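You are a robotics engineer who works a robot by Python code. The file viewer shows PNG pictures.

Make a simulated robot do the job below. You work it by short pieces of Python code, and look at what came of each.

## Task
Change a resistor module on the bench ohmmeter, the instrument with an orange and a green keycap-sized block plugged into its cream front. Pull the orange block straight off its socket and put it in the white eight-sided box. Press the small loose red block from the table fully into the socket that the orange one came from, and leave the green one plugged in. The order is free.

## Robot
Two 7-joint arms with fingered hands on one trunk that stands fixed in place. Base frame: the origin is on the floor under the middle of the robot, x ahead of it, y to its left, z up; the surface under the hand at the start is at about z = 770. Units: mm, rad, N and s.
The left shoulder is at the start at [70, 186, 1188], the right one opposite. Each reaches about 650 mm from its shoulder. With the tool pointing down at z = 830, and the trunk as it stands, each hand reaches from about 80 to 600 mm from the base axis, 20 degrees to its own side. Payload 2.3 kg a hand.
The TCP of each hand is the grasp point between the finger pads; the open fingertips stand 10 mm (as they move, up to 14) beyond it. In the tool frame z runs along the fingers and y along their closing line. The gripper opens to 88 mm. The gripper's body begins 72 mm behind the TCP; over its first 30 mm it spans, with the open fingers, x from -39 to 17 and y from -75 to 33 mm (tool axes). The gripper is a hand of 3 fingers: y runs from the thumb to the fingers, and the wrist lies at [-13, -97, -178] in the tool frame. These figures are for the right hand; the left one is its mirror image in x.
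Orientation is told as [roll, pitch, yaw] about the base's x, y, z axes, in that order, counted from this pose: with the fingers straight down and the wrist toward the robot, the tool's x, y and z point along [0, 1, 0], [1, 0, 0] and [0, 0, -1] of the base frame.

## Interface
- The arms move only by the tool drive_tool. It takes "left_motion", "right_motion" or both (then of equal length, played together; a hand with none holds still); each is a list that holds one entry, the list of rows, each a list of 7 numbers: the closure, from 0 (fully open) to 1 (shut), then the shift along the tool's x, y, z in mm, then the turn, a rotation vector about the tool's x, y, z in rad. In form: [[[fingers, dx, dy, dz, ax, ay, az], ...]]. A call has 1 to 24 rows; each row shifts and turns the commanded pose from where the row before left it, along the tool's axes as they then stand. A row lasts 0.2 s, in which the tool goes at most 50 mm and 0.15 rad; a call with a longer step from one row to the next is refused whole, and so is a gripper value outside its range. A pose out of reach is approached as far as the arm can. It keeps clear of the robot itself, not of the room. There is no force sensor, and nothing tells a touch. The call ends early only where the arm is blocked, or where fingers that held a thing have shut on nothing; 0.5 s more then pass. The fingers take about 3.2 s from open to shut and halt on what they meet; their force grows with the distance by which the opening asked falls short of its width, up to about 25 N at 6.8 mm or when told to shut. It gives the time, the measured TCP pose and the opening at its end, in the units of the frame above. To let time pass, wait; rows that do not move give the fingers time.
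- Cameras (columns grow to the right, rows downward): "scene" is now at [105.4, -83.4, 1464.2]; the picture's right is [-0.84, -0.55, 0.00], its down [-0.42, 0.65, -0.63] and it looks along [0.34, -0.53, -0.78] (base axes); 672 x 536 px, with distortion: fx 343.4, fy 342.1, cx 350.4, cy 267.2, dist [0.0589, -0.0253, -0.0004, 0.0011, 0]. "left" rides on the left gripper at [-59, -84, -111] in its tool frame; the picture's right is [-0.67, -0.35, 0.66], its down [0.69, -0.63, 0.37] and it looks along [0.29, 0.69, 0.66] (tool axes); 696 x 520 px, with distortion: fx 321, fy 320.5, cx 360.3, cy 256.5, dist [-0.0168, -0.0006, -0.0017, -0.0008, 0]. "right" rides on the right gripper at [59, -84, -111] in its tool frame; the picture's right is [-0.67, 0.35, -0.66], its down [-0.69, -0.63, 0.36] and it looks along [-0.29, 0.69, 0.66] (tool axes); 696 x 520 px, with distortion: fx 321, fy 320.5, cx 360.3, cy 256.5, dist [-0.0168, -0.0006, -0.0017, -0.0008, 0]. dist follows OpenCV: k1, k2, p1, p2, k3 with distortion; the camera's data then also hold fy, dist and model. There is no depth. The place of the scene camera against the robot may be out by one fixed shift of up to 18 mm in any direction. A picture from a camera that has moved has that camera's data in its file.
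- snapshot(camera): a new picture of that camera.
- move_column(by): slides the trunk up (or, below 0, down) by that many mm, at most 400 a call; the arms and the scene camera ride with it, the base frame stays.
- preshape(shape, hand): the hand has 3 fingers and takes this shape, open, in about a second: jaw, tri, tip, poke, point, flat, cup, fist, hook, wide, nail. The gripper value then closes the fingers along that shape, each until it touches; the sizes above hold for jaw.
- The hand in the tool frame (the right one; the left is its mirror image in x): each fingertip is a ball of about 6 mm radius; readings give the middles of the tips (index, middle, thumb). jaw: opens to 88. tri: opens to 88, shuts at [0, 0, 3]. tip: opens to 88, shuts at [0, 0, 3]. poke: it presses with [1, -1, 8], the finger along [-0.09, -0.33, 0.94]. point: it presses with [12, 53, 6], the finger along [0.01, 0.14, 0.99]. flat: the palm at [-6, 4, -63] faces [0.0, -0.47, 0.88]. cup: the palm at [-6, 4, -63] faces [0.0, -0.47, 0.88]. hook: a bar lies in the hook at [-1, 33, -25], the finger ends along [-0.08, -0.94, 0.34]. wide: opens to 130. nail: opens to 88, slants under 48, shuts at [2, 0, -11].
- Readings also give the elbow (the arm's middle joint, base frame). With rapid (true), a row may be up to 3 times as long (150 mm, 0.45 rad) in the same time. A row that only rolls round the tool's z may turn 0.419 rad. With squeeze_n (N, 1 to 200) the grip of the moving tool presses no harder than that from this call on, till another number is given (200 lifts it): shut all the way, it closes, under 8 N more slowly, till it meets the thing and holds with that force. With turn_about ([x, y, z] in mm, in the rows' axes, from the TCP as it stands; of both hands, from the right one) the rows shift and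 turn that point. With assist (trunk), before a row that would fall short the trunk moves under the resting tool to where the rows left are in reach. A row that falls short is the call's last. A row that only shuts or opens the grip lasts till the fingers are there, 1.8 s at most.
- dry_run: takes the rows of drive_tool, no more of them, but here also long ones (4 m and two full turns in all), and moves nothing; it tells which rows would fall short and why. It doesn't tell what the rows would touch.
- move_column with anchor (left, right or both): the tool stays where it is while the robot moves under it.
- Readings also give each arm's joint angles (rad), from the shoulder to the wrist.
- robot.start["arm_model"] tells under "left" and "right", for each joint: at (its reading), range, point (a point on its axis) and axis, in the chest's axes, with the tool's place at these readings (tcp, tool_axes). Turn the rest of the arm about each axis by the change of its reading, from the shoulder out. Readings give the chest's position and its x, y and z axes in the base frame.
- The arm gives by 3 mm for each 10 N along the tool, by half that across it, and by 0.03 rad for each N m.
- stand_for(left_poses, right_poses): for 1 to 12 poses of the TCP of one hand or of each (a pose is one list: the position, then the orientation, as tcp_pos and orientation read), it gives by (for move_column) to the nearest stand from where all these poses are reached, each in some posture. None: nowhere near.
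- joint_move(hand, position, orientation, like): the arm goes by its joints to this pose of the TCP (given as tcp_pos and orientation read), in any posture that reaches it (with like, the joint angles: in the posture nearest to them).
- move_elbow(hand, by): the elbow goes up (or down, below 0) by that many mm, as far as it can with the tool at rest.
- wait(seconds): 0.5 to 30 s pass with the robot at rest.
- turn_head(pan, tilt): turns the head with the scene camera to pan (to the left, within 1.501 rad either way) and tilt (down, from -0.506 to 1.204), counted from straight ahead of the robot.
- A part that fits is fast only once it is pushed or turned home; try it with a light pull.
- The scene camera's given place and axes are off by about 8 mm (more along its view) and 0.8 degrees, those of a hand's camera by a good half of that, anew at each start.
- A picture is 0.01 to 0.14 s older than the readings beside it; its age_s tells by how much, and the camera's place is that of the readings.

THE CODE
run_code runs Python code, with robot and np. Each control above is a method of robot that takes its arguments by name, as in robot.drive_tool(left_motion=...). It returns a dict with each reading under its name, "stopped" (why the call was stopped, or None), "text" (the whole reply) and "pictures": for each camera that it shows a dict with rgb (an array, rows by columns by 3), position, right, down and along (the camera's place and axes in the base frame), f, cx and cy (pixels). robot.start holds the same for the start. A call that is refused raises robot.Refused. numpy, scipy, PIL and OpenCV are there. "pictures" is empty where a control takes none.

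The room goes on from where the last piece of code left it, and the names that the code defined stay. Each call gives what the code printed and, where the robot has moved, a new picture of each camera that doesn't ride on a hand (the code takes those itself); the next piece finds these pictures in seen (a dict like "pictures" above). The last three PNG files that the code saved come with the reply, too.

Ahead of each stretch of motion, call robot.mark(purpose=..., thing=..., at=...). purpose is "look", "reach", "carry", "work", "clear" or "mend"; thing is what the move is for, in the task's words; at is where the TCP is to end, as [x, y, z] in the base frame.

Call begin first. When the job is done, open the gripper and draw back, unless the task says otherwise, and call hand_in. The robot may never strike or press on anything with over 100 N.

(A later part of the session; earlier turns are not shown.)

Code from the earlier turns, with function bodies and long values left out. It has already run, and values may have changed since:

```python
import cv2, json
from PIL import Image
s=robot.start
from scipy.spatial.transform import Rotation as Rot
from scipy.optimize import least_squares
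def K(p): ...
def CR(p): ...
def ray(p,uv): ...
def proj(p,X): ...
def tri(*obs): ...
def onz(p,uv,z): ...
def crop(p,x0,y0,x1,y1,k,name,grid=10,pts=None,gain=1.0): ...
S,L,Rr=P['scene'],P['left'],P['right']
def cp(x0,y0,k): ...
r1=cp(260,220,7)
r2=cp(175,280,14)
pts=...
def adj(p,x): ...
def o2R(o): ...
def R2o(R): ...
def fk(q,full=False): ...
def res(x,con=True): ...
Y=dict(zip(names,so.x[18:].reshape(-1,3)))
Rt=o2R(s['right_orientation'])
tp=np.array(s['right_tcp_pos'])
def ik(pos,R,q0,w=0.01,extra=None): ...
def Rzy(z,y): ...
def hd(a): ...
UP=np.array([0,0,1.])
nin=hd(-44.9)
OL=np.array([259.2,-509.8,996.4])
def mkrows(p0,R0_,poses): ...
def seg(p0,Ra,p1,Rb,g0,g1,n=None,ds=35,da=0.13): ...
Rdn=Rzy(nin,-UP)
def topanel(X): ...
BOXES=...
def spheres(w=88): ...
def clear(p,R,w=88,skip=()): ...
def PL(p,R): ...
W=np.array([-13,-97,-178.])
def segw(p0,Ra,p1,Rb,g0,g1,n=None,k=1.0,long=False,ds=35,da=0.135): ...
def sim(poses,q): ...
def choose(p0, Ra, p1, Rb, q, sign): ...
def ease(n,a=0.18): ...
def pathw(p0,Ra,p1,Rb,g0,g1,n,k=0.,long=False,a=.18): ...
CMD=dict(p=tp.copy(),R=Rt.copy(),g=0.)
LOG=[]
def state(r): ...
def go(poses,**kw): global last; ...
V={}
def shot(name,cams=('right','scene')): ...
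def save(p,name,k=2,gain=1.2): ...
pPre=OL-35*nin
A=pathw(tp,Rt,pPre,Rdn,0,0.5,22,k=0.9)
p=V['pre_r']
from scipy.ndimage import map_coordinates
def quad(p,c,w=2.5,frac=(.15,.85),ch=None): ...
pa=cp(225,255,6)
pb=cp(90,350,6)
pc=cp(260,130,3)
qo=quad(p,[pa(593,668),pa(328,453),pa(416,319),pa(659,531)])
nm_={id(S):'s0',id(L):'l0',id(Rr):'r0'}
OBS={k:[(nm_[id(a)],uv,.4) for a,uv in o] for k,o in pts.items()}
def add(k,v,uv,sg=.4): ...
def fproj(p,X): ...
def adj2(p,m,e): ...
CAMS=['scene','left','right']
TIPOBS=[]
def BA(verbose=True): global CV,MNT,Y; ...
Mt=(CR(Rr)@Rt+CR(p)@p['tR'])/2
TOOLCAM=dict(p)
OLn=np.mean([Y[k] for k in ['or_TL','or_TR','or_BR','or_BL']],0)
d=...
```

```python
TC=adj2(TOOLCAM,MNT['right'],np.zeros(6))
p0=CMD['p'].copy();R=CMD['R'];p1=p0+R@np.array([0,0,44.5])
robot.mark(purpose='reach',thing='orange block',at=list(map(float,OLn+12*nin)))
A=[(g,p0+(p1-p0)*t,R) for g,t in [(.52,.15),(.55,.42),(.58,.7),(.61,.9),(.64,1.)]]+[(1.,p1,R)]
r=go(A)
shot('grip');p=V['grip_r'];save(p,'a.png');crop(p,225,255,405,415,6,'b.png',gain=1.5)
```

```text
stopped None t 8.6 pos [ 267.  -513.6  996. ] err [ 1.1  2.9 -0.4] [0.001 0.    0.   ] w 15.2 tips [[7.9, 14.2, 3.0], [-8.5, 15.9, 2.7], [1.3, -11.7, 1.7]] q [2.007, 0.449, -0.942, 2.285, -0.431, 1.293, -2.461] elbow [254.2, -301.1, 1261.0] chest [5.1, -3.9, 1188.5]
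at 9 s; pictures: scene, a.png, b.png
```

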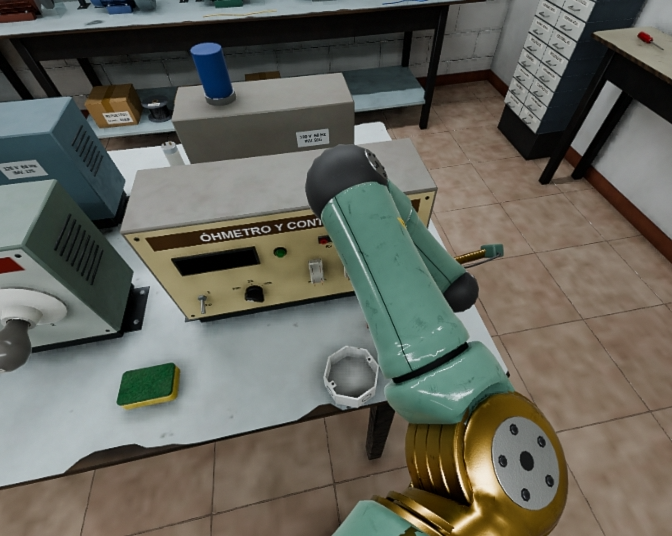

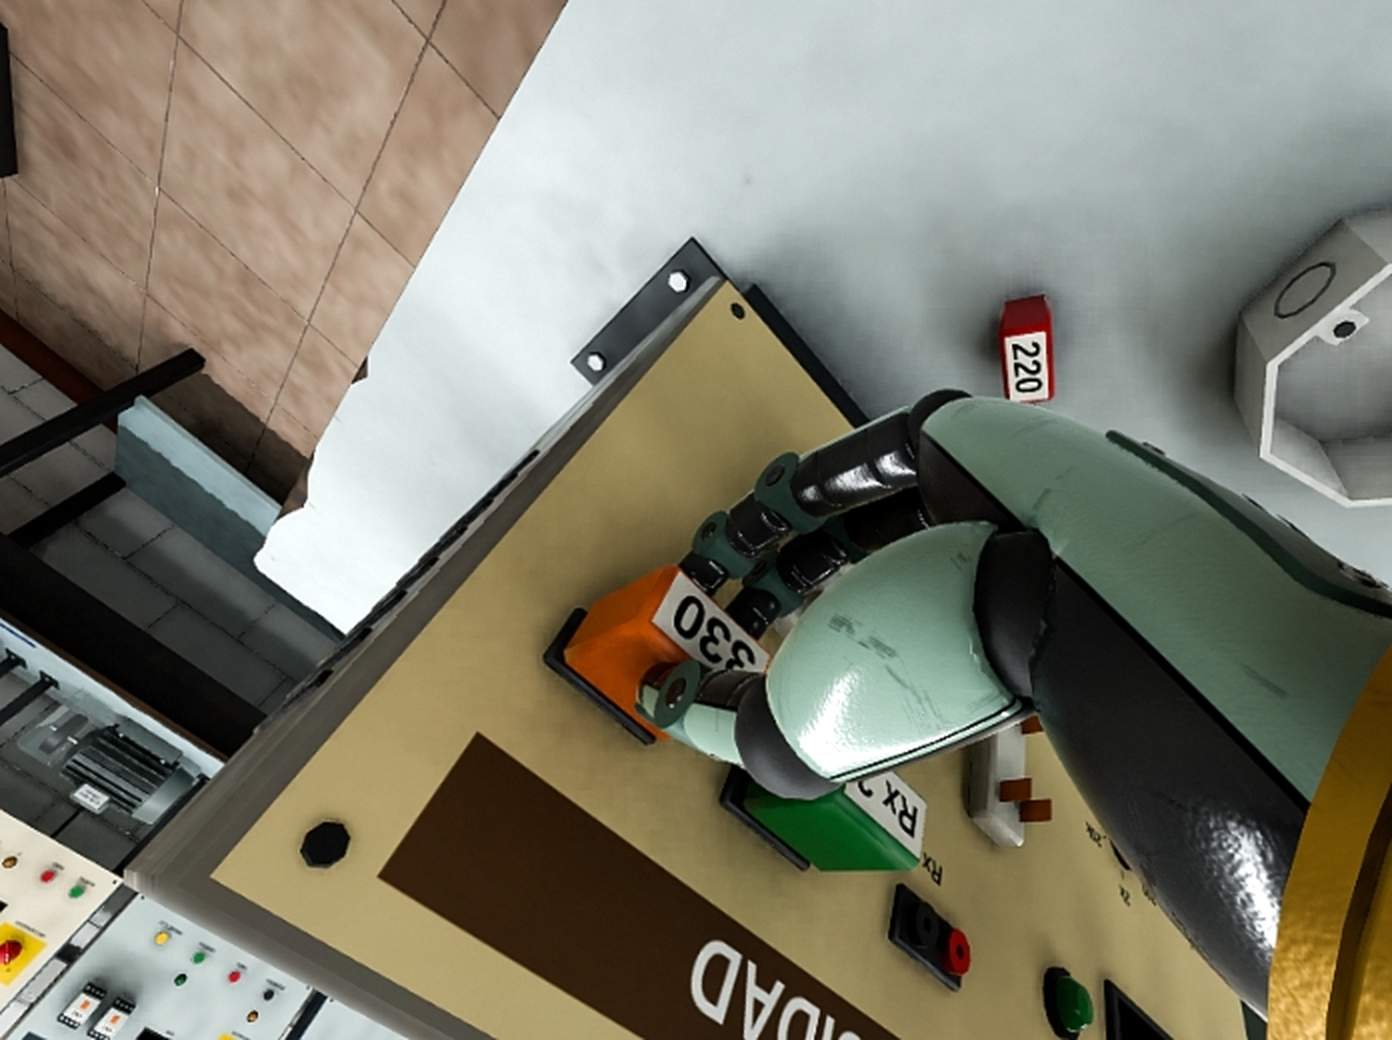

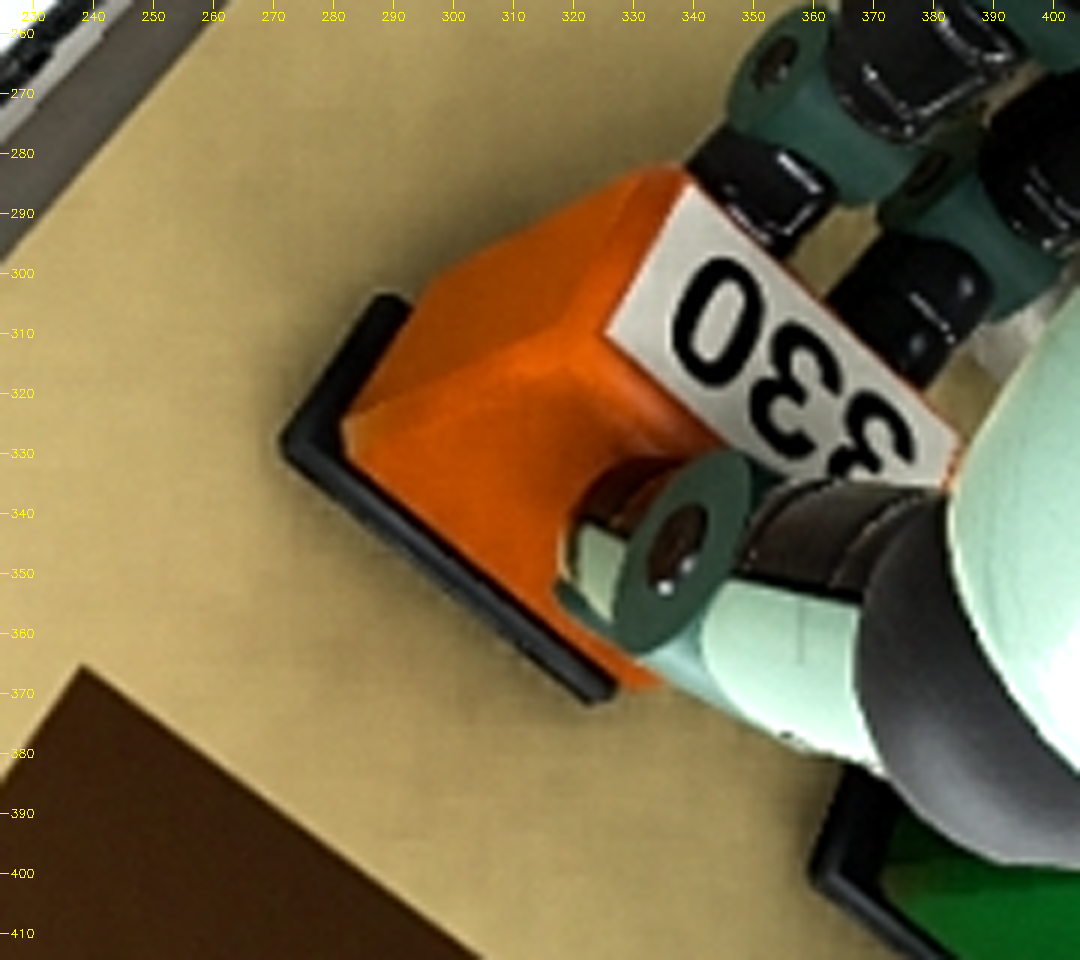

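```python
p=V['grip_r']
print(p['position'],p['tR'].T@(p['position']-p['tp']))
qg=quad(p,[pa(905,572),pa(605,333),pa(692,184),pa(958,442)],frac=[(.63,.9),(.15,.85),(.1,.9),(.08,.28)],ch=[0,.3,.7],w=2);print(qg)
qr=quad(p,[(1006/2,334/2),(1043/2,331/2),(1049/2,398/2),(1011/2,401/2)],w=1.6,ch=[0,.5,.5]);print(qr)
qr0=quad(Rr,[r2(524,578),r2(374,527),r2(478,257),r2(620,297)],w=1.3,ch=[0,.5,.5]);print(qr0)
crop(p,485,135,545,210,12,'a.png',pts=qr)
crop(p,270,105,400,205,7,'b.png')
crop(p,600,90,696,270,5,'c.png')
```

```text
[ 146.  -477.7 1082.1] [  59.937  -86.052 -111.111]
[[375.114 354.75 ]
 [325.426 309.999]
 [339.139 284.77 ]
 [384.38  326.88 ]]
[[501.817 168.394]
 [522.064 165.054]
 [524.053 198.895]
 [504.558 200.226]]
[[211.508 320.752]
 [201.057 317.076]
 [208.651 298.212]
 [218.654 301.279]]
at 9 s; pictures: a.png, b.png, c.png
```

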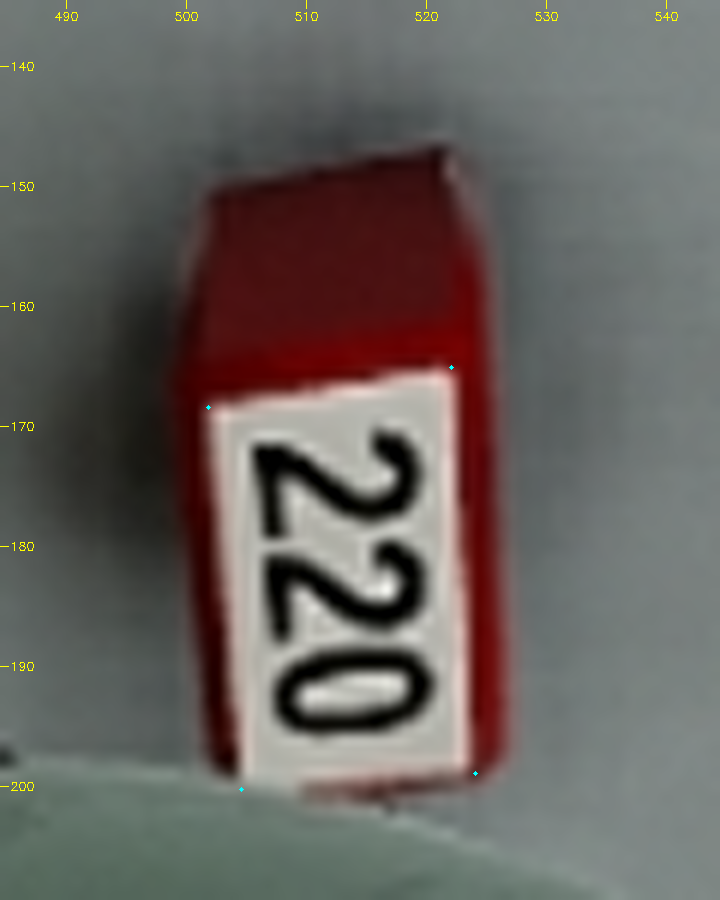

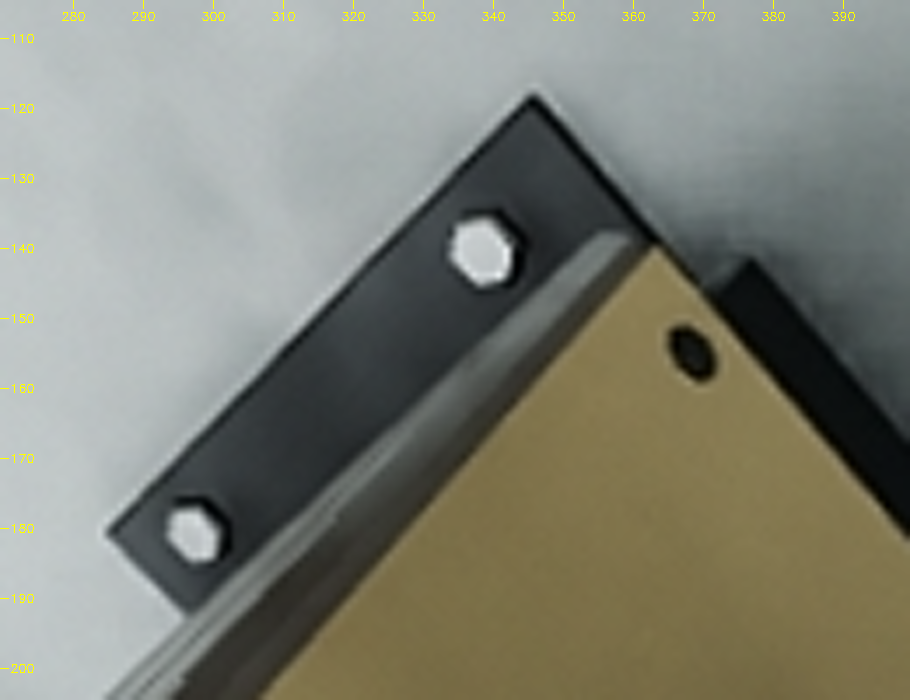

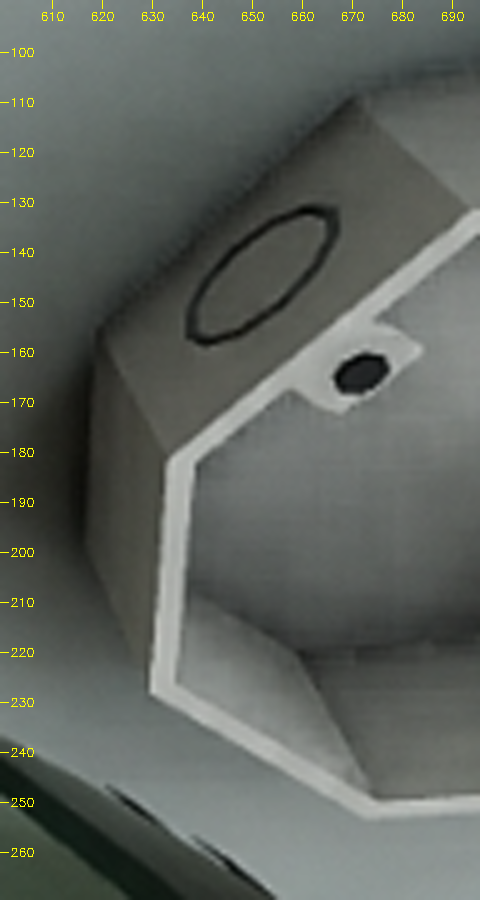

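```python
def corner(p,a,c,b,dark=True,w=2.5):
    # corner c of a dark patch, from its two edges toward a and b
    g=p['rgb'].astype(float)@np.array([.299,.587,.114]);a,b,c=[np.array(v,float) for v in (a,b,c)];ins=(a+b+c)/3;L_=[]
    for e in (a,b):
        t=(e-c)/np.linalg.norm(e-c);n=np.array([-t[1],t[0]]);E=[]
        for f in np.linspace(.12,1,25):
            m=c+(e-c)*f;ss=np.linspace(-w,w,51);v=map_coordinates(g,[m[1]+ss*n[1],m[0]+ss*n[0]],order=3)
            d=np.gradient(v)*np.sign((ins-m)@n)*(-1 if dark else 1);j=np.argmax(d);ww=np.clip(d-d[j]*.5,0,None)*(abs(ss-ss[j])<1.3);E.append(m+n*(ww@ss)/ww.sum())
        l=cv2.fitLine(np.array(E,np.float32),cv2.DIST_HUBER,0.3,.01,.01)[:,0];L_.append(np.cross([l[2],l[3],1.],[l[2]+l[0]*20,l[3]+l[1]*20,1.]))
    x=np.cross(*L_);return x[:2]/x[2]
def band(v,br,tr):
    p=V[v];br,tr=np.array(br),np.array(tr)
    a=corner(p,br+(tr-br)*.8,br,br+np.array([40,29]));b=corner(p,tr+(br-tr)*.8,tr,tr+np.array([40,25]));return a,b
gb=cp(270,105,7);gc=cp(600,90,5)
for k,uv in list(zip(['or_TL','or_TR','or_BR','or_BL'],qg))[1:]: add(k,'grip_r',uv,.25 if k!='or_BL' else .5)
a,b=band('grip_r',(238,365.3),(188.7,438));print(a,b);add('bandBR','grip_r',a,.25);add('bandTR','grip_r',b,.25)
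add('screwBR','grip_r',gb(693,353));add('bolt1','grip_r',gb(482,251));add('bolt2','grip_r',gb(194,534));add('ear2','grip_r',gc(362,374));add('screwTR','grip_r',(162.3,421.8),.8)
for k,uv,uv0 in zip(['red2','red3','red4','red1'],qr,qr0):
    OBS[k]=[o for o in OBS[k] if o[0]=='s0'];OBS[k][0]=OBS[k][0][:2]+(.7,);add(k,'grip_r',uv,.3);add(k,'r0',uv0,.3)
BA()
robot.mark(purpose='work',thing='orange block',at=list(map(float,OLn-26*nin)))
p0=CMD['p'].copy();R=CMD['R'];pGrip=p0.copy()
r=go([(1.,p0-R[:,2]*d,R) for d in (2,5,9,14,20,27,34,38)])
shot('out');p=V['out_r'];save(p,'a.png');crop(p,225,255,405,415,6,'b.png',gain=1.8)
```

```text
[238.199 365.112] [187.762 437.976]
cost 22.126268214767105 mount [ 1.351 -2.266  0.129 -0.003  0.008  0.007] +- [0.622 0.678 2.432 0.001 0.001 0.002]
{'grip_r': [0.3, -0.1, -0.3], 'l0': [-0.0, -0.0, 0.1], 'pre_r': [-0.3, 0.1, 0.2], 'pre_s': [-0.0, 0.0, -0.0], 'r0': [0.0, 0.0, 0.1], 's0': [0.1, -0.1, -0.0]}
screwBR [ 265.7 -560.3  828.1] [[-0.0, 0.1], [0.1, 0.1], [-0.1, 0.1], [0.0, 0.0]]
screwTL [ 600.6 -226.5 1061.9] [[-0.0, 0.1], [0.2, 0.0], [0.2, 0.0], [-0.0, -0.0]]
screwBL [ 600.5 -226.7  828.1] [[-0.1, 0.1], [0.2, -0.1], [-0.1, 0.3]]
bandTL [ 592.8 -235.1 1061.8] [[-0.0, 0.0], [-0.0, -0.2], [0.1, -0.1]]
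bandBL [ 592.7 -235.  1030.3] [[0.1, -0.1], [-0.0, -0.0], [-0.1, 0.0]]
bandBR [ 274.2 -552.8 1030.3] [[-0.1, 0.2], [-0.1, -0.1], [0.0, -0.0], [-0.0, 0.0]]
dispBL [ 578.6 -245.3  960.9] [[0.2, -0.2], [-0.2, 0.2], [-0.2, 0.1]]
dispBR [ 481.8 -343.2  960.8] [[0.0, -0.1], [-0.1, -0.1], [0.0, -0.1]]
or_TL [ 270.9 -497.3 1007. ] [[0.6, 0.2], [0.2, -0.2], [0.0, 0.0]]
or_TR [ 248.7 -518.9 1007.2] [[0.2, -0.0], [0.3, -0.4], [0.0, -0.1], [0.0, -0.0]]
or_BR [ 248.7 -519.   992.3] [[-0.5, -0.1], [-0.0, 0.2], [-0.1, 0.1], [0.1, -0.1]]
or_BL [ 271.  -497.4  992. ] [[-0.4, 0.1], [-0.3, 0.3], [-0.0, -0.1], [-0.1, 0.6]]
gr_TL [ 316.6 -451.9 1007. ] [[0.3, 0.1], [0.1, -0.2]]
gr_TR [ 294.8 -473.6 1006.8] [[-0.0, -0.0], [-0.0, 0.0]]
gr_BR [ 294.1 -473.5  992.4] [[-0.2, -0.7], [-0.4, 0.1]]
gr_BL [ 316.3 -451.9  991.8] [[-0.1, -0.4], [-0.2, 0.1]]
red1 [ 298.3 -439.7  808.5] [[-0.3, 0.2], [-0.0, 0.1], [-0.1, 0.2]]
red2 [ 268.2 -450.1  811.1] [[-0.1, 0.2], [0.0, -0.0], [0.1, 0.0]]
red3 [ 263.8 -435.7  809.3] [[-0.1, 0.1], [0.0, 0.0], [-0.0, 0.1]]
red4 [ 291.9 -425.5  811.6] [[0.4, -0.2], [0.0, -0.2], [0.2, -0.3]]
ear1 [ 274.4 -269.7  822. ] [[0.2, 0.2], [0.2, -0.0], [0.3, 0.1]]
ear2 [ 242.6 -346.8  822.1] [[0.1, 0.2], [-0.1, 0.2], [0.2, 0.2], [-0.2, -0.0]]
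spot [ 483.1 -312.9  771.5] [[-0.0, 0.1], [0.0, -0.1]]
spot2 [ 431.1 -344.2  774. ] [[-0.1, -0.2], [-0.2, 0.1]]
bandTR [ 274.7 -553.1 1061.9] [[0.0, 0.0], [-0.0, -0.1], [-0.0, -0.0]]
bolt1 [ 277.7 -609.1  780.3] [[-0.0, -0.1], [0.1, -0.1], [0.1, 0.0]]
bolt2 [ 334.3 -665.4  780.3] [[-0.2, 0.0], [-0.0, -0.0], [0.1, 0.0]]
screwTR [ 265.7 -560.4 1062. ] [[0.1, -0.0], [0.1, 0.1], [-0.0, 0.1]]
stopped None t 10.6 pos [ 238.6 -487.5  996.3] err [-0.4  2.2 -0.1] [-0.     0.001 -0.001] w 15.2 tips [[4.6, 15.0, 3.4], [-8.5, 15.9, 2.7], [1.3, -11.7, 1.7]] q [1.99, 0.489, -0.93, 2.44, -0.415, 1.466, -2.557] elbow [251.9, -313.4, 1255.2] chest [3.9, -3.6, 1187.8]
at 11 s; pictures: scene, a.png, b.png
```

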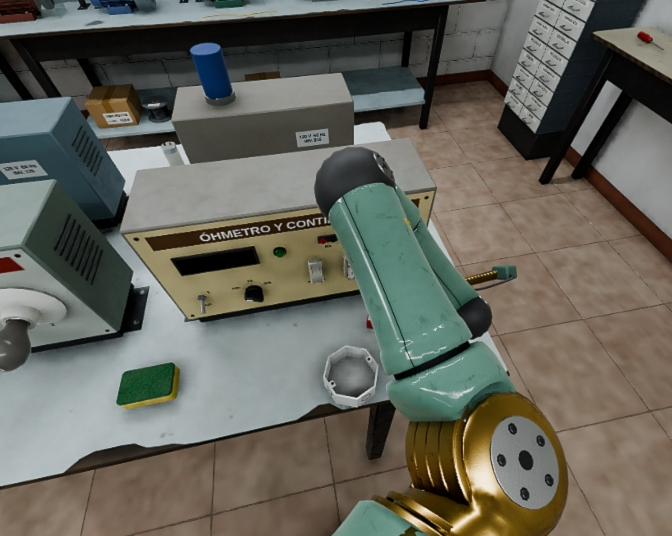

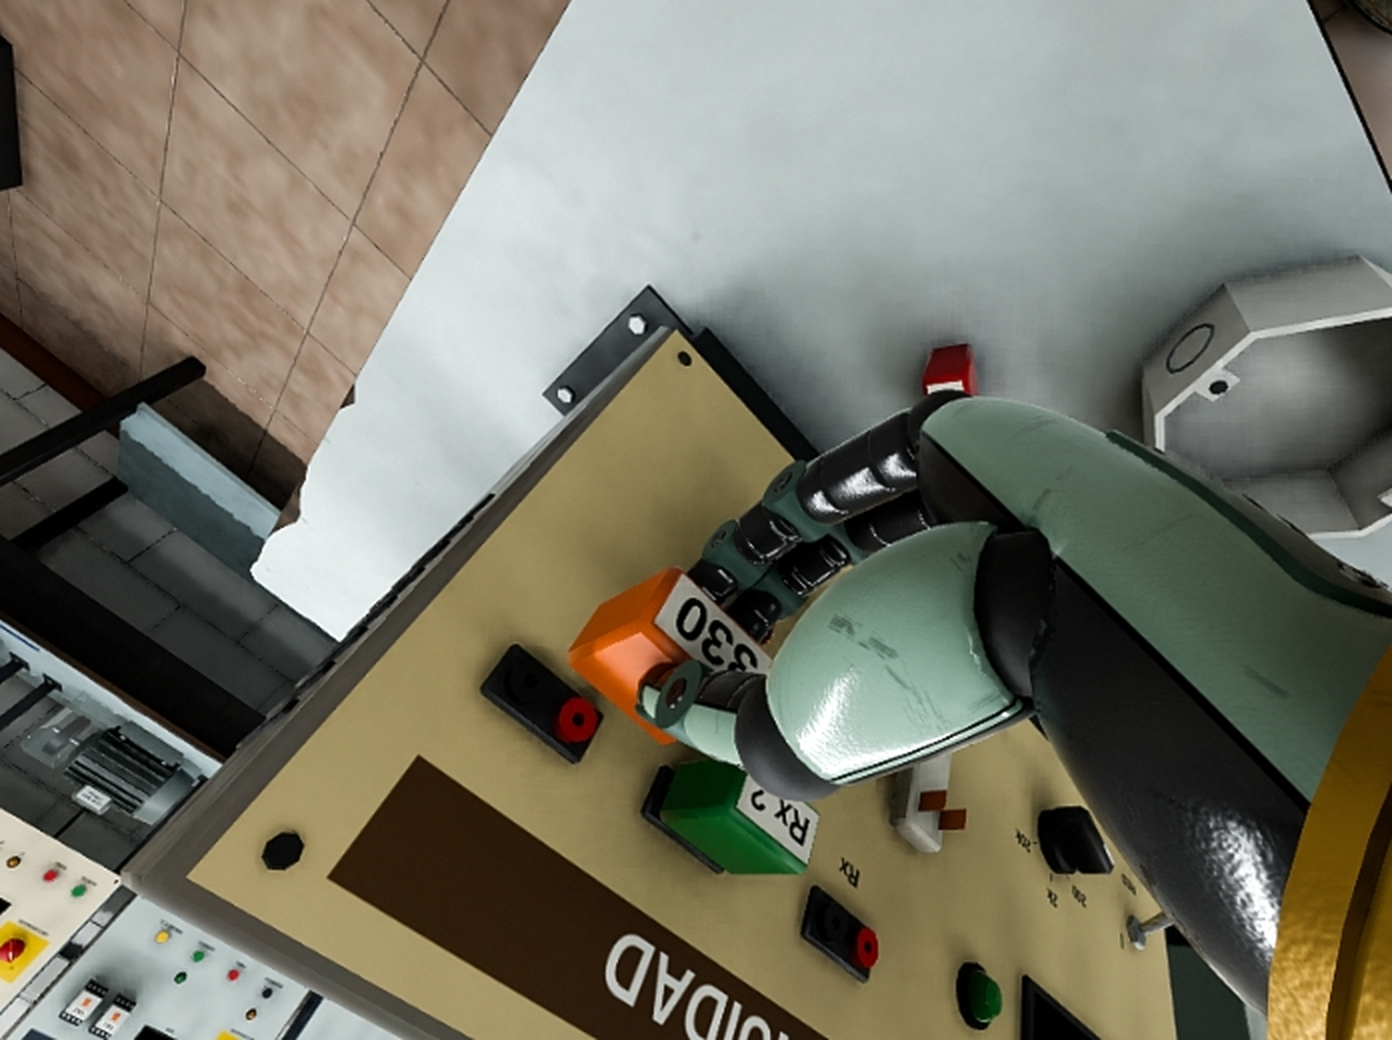

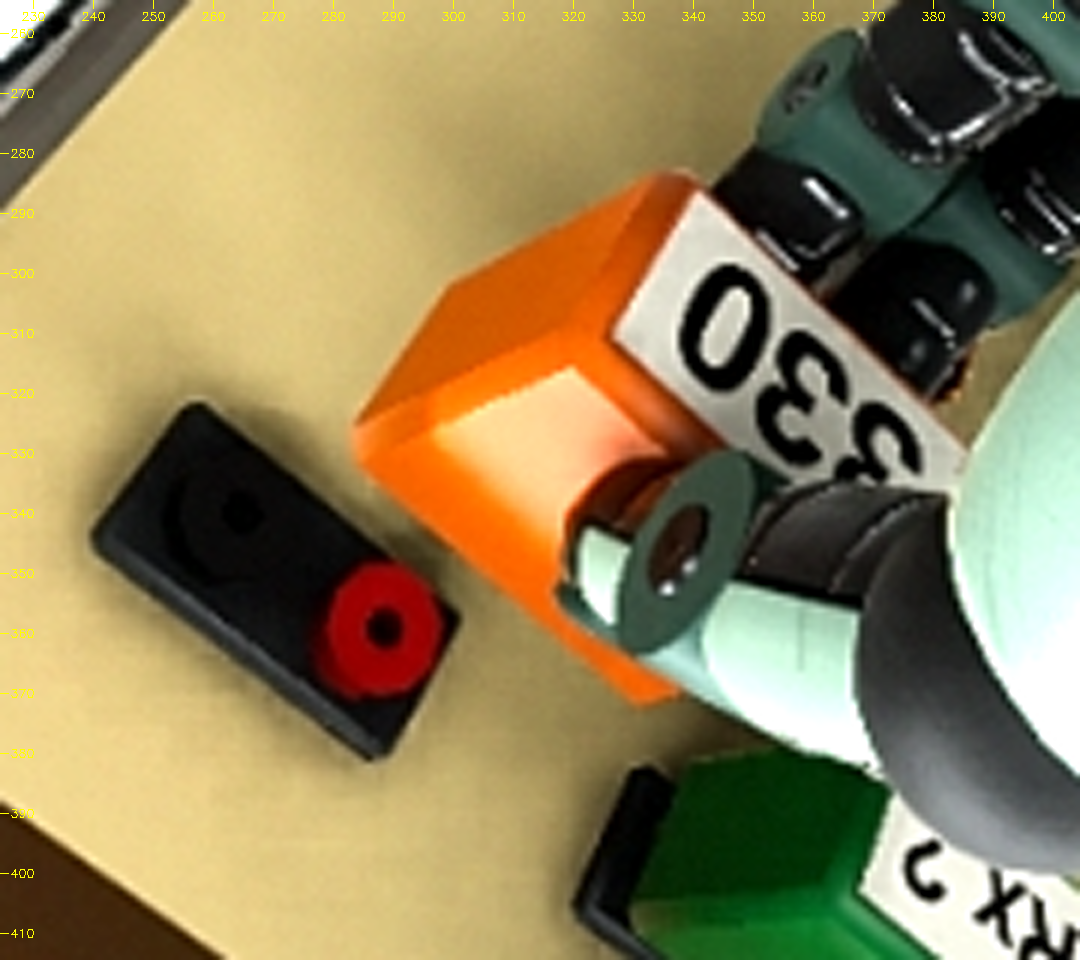

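```python
BX=(Y['ear1']+Y['ear2'])/2;RL=np.mean([Y[f'red{i}'] for i in range(1,5)],0);print(BX,RL)
d=Y['red1']+Y['red4']-Y['red2']-Y['red3'];print(np.degrees(np.arctan2(d[1],d[0])))
OFF=np.mean([[2.2,.4,2.2],[1.1,2.9,-.4],[-.4,2.2,-.1]],0)
BOXES['orange']=([-20,0,988],[20,8,1010])
Rbox=Rzy(-UP,hd(-42));pB=BX+45*UP-OFF
qn=np.array(last['right_joint angles'])
for k in (0.5,):
    B=pathw(CMD['p'],CMD['R'],pB,Rbox,1,1,24,k=k,long=choose(0,CMD['R'],0,Rbox,0,+1),a=.12)
    rows=mkrows(CMD['p'],CMD['R'],B);print(max(np.linalg.norm(r[4:]) for r in rows))
    sim([(.8,a,b) for _,a,b in B[1::2]],qn)
    print([np.round(topanel(a+b[:,2]*30)[0]).tolist() for _,a,b in B[1::2]])
    print(robot.dry_run(right_motion=[rows])['text'])
```

```text
[ 258.495 -308.245  822.056] [ 280.578 -437.742  810.097]
19.56391066210576
0.14407908024954472
[ 237. -486.  992.] [ 2.04  0.5  -0.89  2.43 -0.37  1.4  -2.48] 0.0 [ 247. -310. 1261.] {'meter': 63, 'green': 38, 'orange': 56, 'fuses': 41, 'table': 165}
[ 234. -476.  981.] [ 2.12  0.54 -0.79  2.46 -0.26  1.33 -2.37] 0.0 [ 237. -317. 1272.] {'meter': 70, 'green': 41, 'orange': 65, 'fuses': 42, 'table': 159}
[ 230. -465.  968.] [ 2.2   0.61 -0.69  2.48 -0.14  1.28 -2.26] 0.0 [ 225. -327. 1279.] {'meter': 79, 'green': 49, 'orange': 76, 'fuses': 48, 'table': 154}
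[ 227. -450.  954.] [ 2.27  0.69 -0.6   2.49 -0.02  1.25 -2.15] 0.0 [ 211. -340. 1282.] {'meter': 89, 'green': 60, 'orange': 90, 'fuses': 57, 'table': 151}
[ 225. -434.  940.] [ 2.32  0.78 -0.51  2.49  0.08  1.23 -2.03] 0.0 [ 195. -354. 1279.] {'meter': 99, 'green': 74, 'orange': 106, 'fuses': 67, 'table': 146}
[ 225. -416.  926.] [ 2.37  0.89 -0.44  2.49  0.16  1.24 -1.91] 0.0 [ 179. -369. 1271.] {'meter': 110, 'green': 90, 'orange': 123, 'fuses': 78, 'table': 136}
[ 227. -397.  912.] [ 2.4   1.02 -0.37  2.48  0.22  1.25 -1.79] 0.0 [ 161. -384. 1257.] {'meter': 119, 'green': 97, 'orange': 142, 'fuses': 87, 'table': 124}
[ 231. -377.  899.] [ 2.42  1.16 -0.31  2.48  0.25  1.28 -1.65] 0.0 [ 142. -398. 1237.] {'meter': 122, 'green': 99, 'orange': 158, 'fuses': 90, 'table': 113}
[ 236. -356.  887.] [ 2.43  1.32 -0.24  2.47  0.24  1.31 -1.52] 0.0 [ 119. -408. 1212.] {'meter': 122, 'green': 101, 'orange': 163, 'fuses': 90, 'table': 104}
[ 244. -336.  877.] [ 2.45  1.54 -0.19  2.47  0.21  1.36 -1.45] 0.0 [  88. -414. 1175.] {'meter': 123, 'green': 104, 'orange': 166, 'fuses': 91, 'table': 96}
[ 253. -318.  870.] [ 2.51  1.74 -0.2   2.46  0.14  1.39 -1.34] 0.0 [  62. -410. 1141.] {'meter': 125, 'green': 108, 'orange': 170, 'fuses': 93, 'table': 89}
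[ 258. -310.  866.] [ 2.52  1.82 -0.2   2.45  0.11  1.39 -1.28] 0.0 [  52. -406. 1126.] {'meter': 128, 'green': 111, 'orange': 172, 'fuses': 96, 'table': 85}
[[-1.0, 45.0, 992.0], [-3.0, 55.0, 979.0], [-2.0, 69.0, 964.0], [2.0, 84.0, 947.0], [9.0, 100.0, 929.0], [21.0, 117.0, 910.0], [37.0, 134.0, 892.0], [57.0, 150.0, 876.0], [79.0, 163.0, 861.0], [104.0, 174.0, 849.0], [129.0, 182.0, 840.0], [140.0, 185.0, 836.0]]
every row is in reach
right fingertips at the last pose, as now bent (base frame): [[271.0, -315.0, 864.0], [262.0, -326.0, 864.0], [249.0, -300.0, 865.0]]
at 11 s; pictures: scene
```

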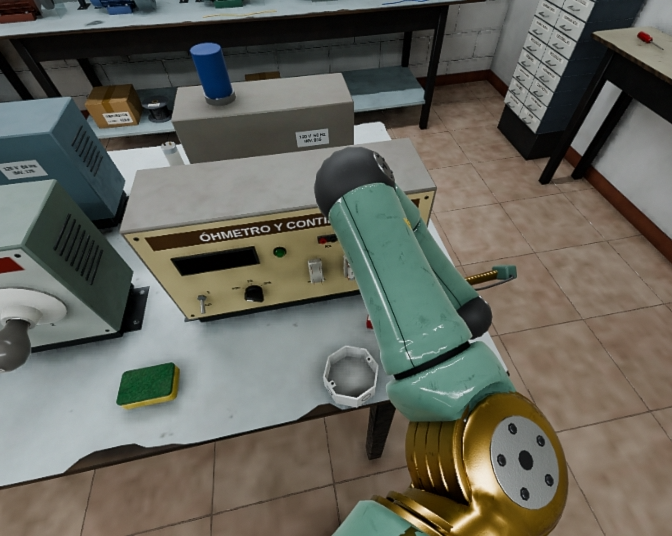

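```python
OFF=np.array([0,1.5,0.7]);pB=BX+45*UP-OFF
B=pathw(CMD['p'],CMD['R'],pB,Rbox,1,1,24,k=0.65,long=choose(0,CMD['R'],0,Rbox,0,+1),a=.12)
d=robot.dry_run(right_motion=[mkrows(CMD['p'],CMD['R'],B)])['text'];print(d)
cl=min(min(clear(a,b,18).values()) for _,a,b in B);print(cl)
if d.startswith('every') and cl>25:
    robot.mark(purpose='carry',thing='orange block',at=[float(BX[0]),float(BX[1]),805.])
    r=go(B)
    shot('box');p=V['box_r'];save(p,'a.png');crop(V['box_s'],290,280,450,440,6,'b.png',gain=1.3)
```

```text
every row is in reach
right fingertips at the last pose, as now bent (base frame): [[272.0, -314.0, 864.0], [263.0, -325.0, 864.0], [250.0, -300.0, 865.0]]
38
stopped None t 15.9 pos [ 257.7 -307.2  866.9] err [-0.8  2.5  0.5] [ 0.005  0.002 -0.001] w 14.1 tips [[4.6, 15.0, 3.4], [-7.6, 13.1, 2.8], [2.5, -12.7, 2.9]] q [2.532, 1.85, -0.216, 2.478, 0.091, 1.431, -1.299] elbow [53.0, -404.7, 1117.4] chest [3.6, -3.1, 1188.5]
at 16 s; pictures: scene, a.png, b.png
```

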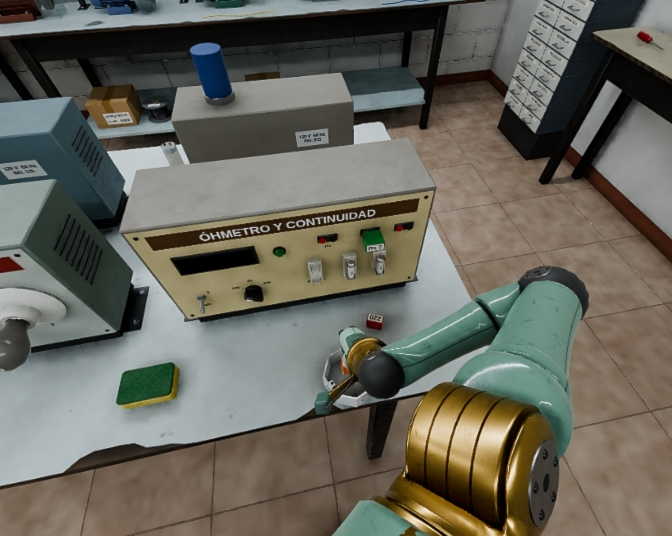

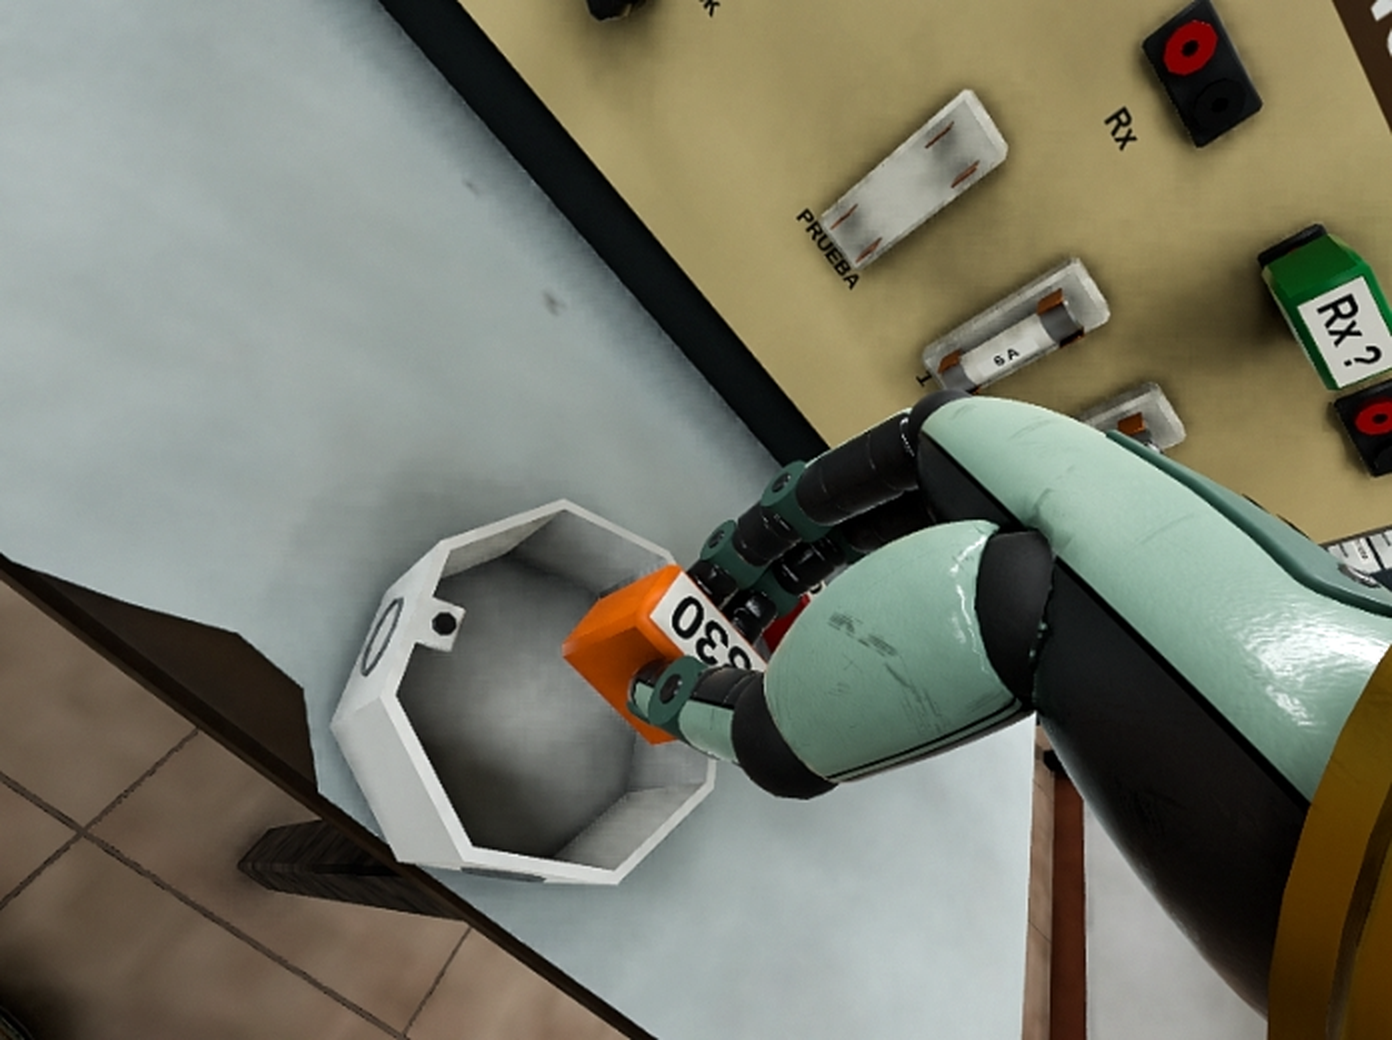

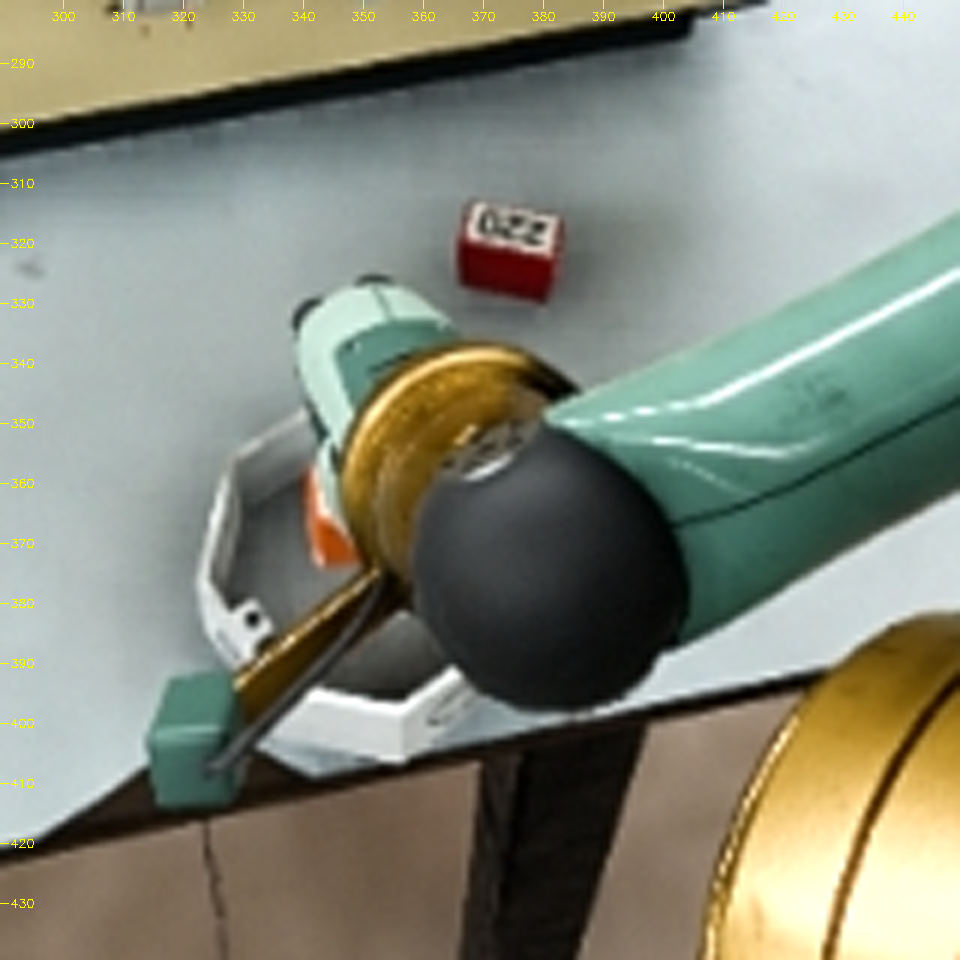

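```python
p=V['box_r']
crop(p,155,240,405,450,5,'a.png',gain=1.5)
crop(p,560,0,696,245,4,'b.png',gain=2.0)
qb=quad(p,[(374,354),(325,308.5),(340,285),(384,328)],frac=[(.63,.9),(.15,.85),(.1,.9),(.08,.2)],ch=[0,.3,.7],w=2);print(qb)
qout=quad(V['out_r'],[(375,356),(326,310.5),(340,286),(385,328)],frac=[(.63,.9),(.15,.85),(.1,.9),(.08,.2)],ch=[0,.3,.7],w=2);print(qout,qg)
crop(p,260,265,400,385,7,'c.png',gain=1.5,pts=qb)
```

```text
[[392.717 371.202]
 [323.399 308.919]
 [340.562 284.476]
 [379.638 328.354]]
[[372.602 352.966]
 [326.37  310.489]
 [340.905 285.732]
 [385.664 329.144]] [[375.114 354.75 ]
 [325.426 309.999]
 [339.139 284.77 ]
 [384.38  326.88 ]]
at 16 s; pictures: a.png, b.png, c.png
```

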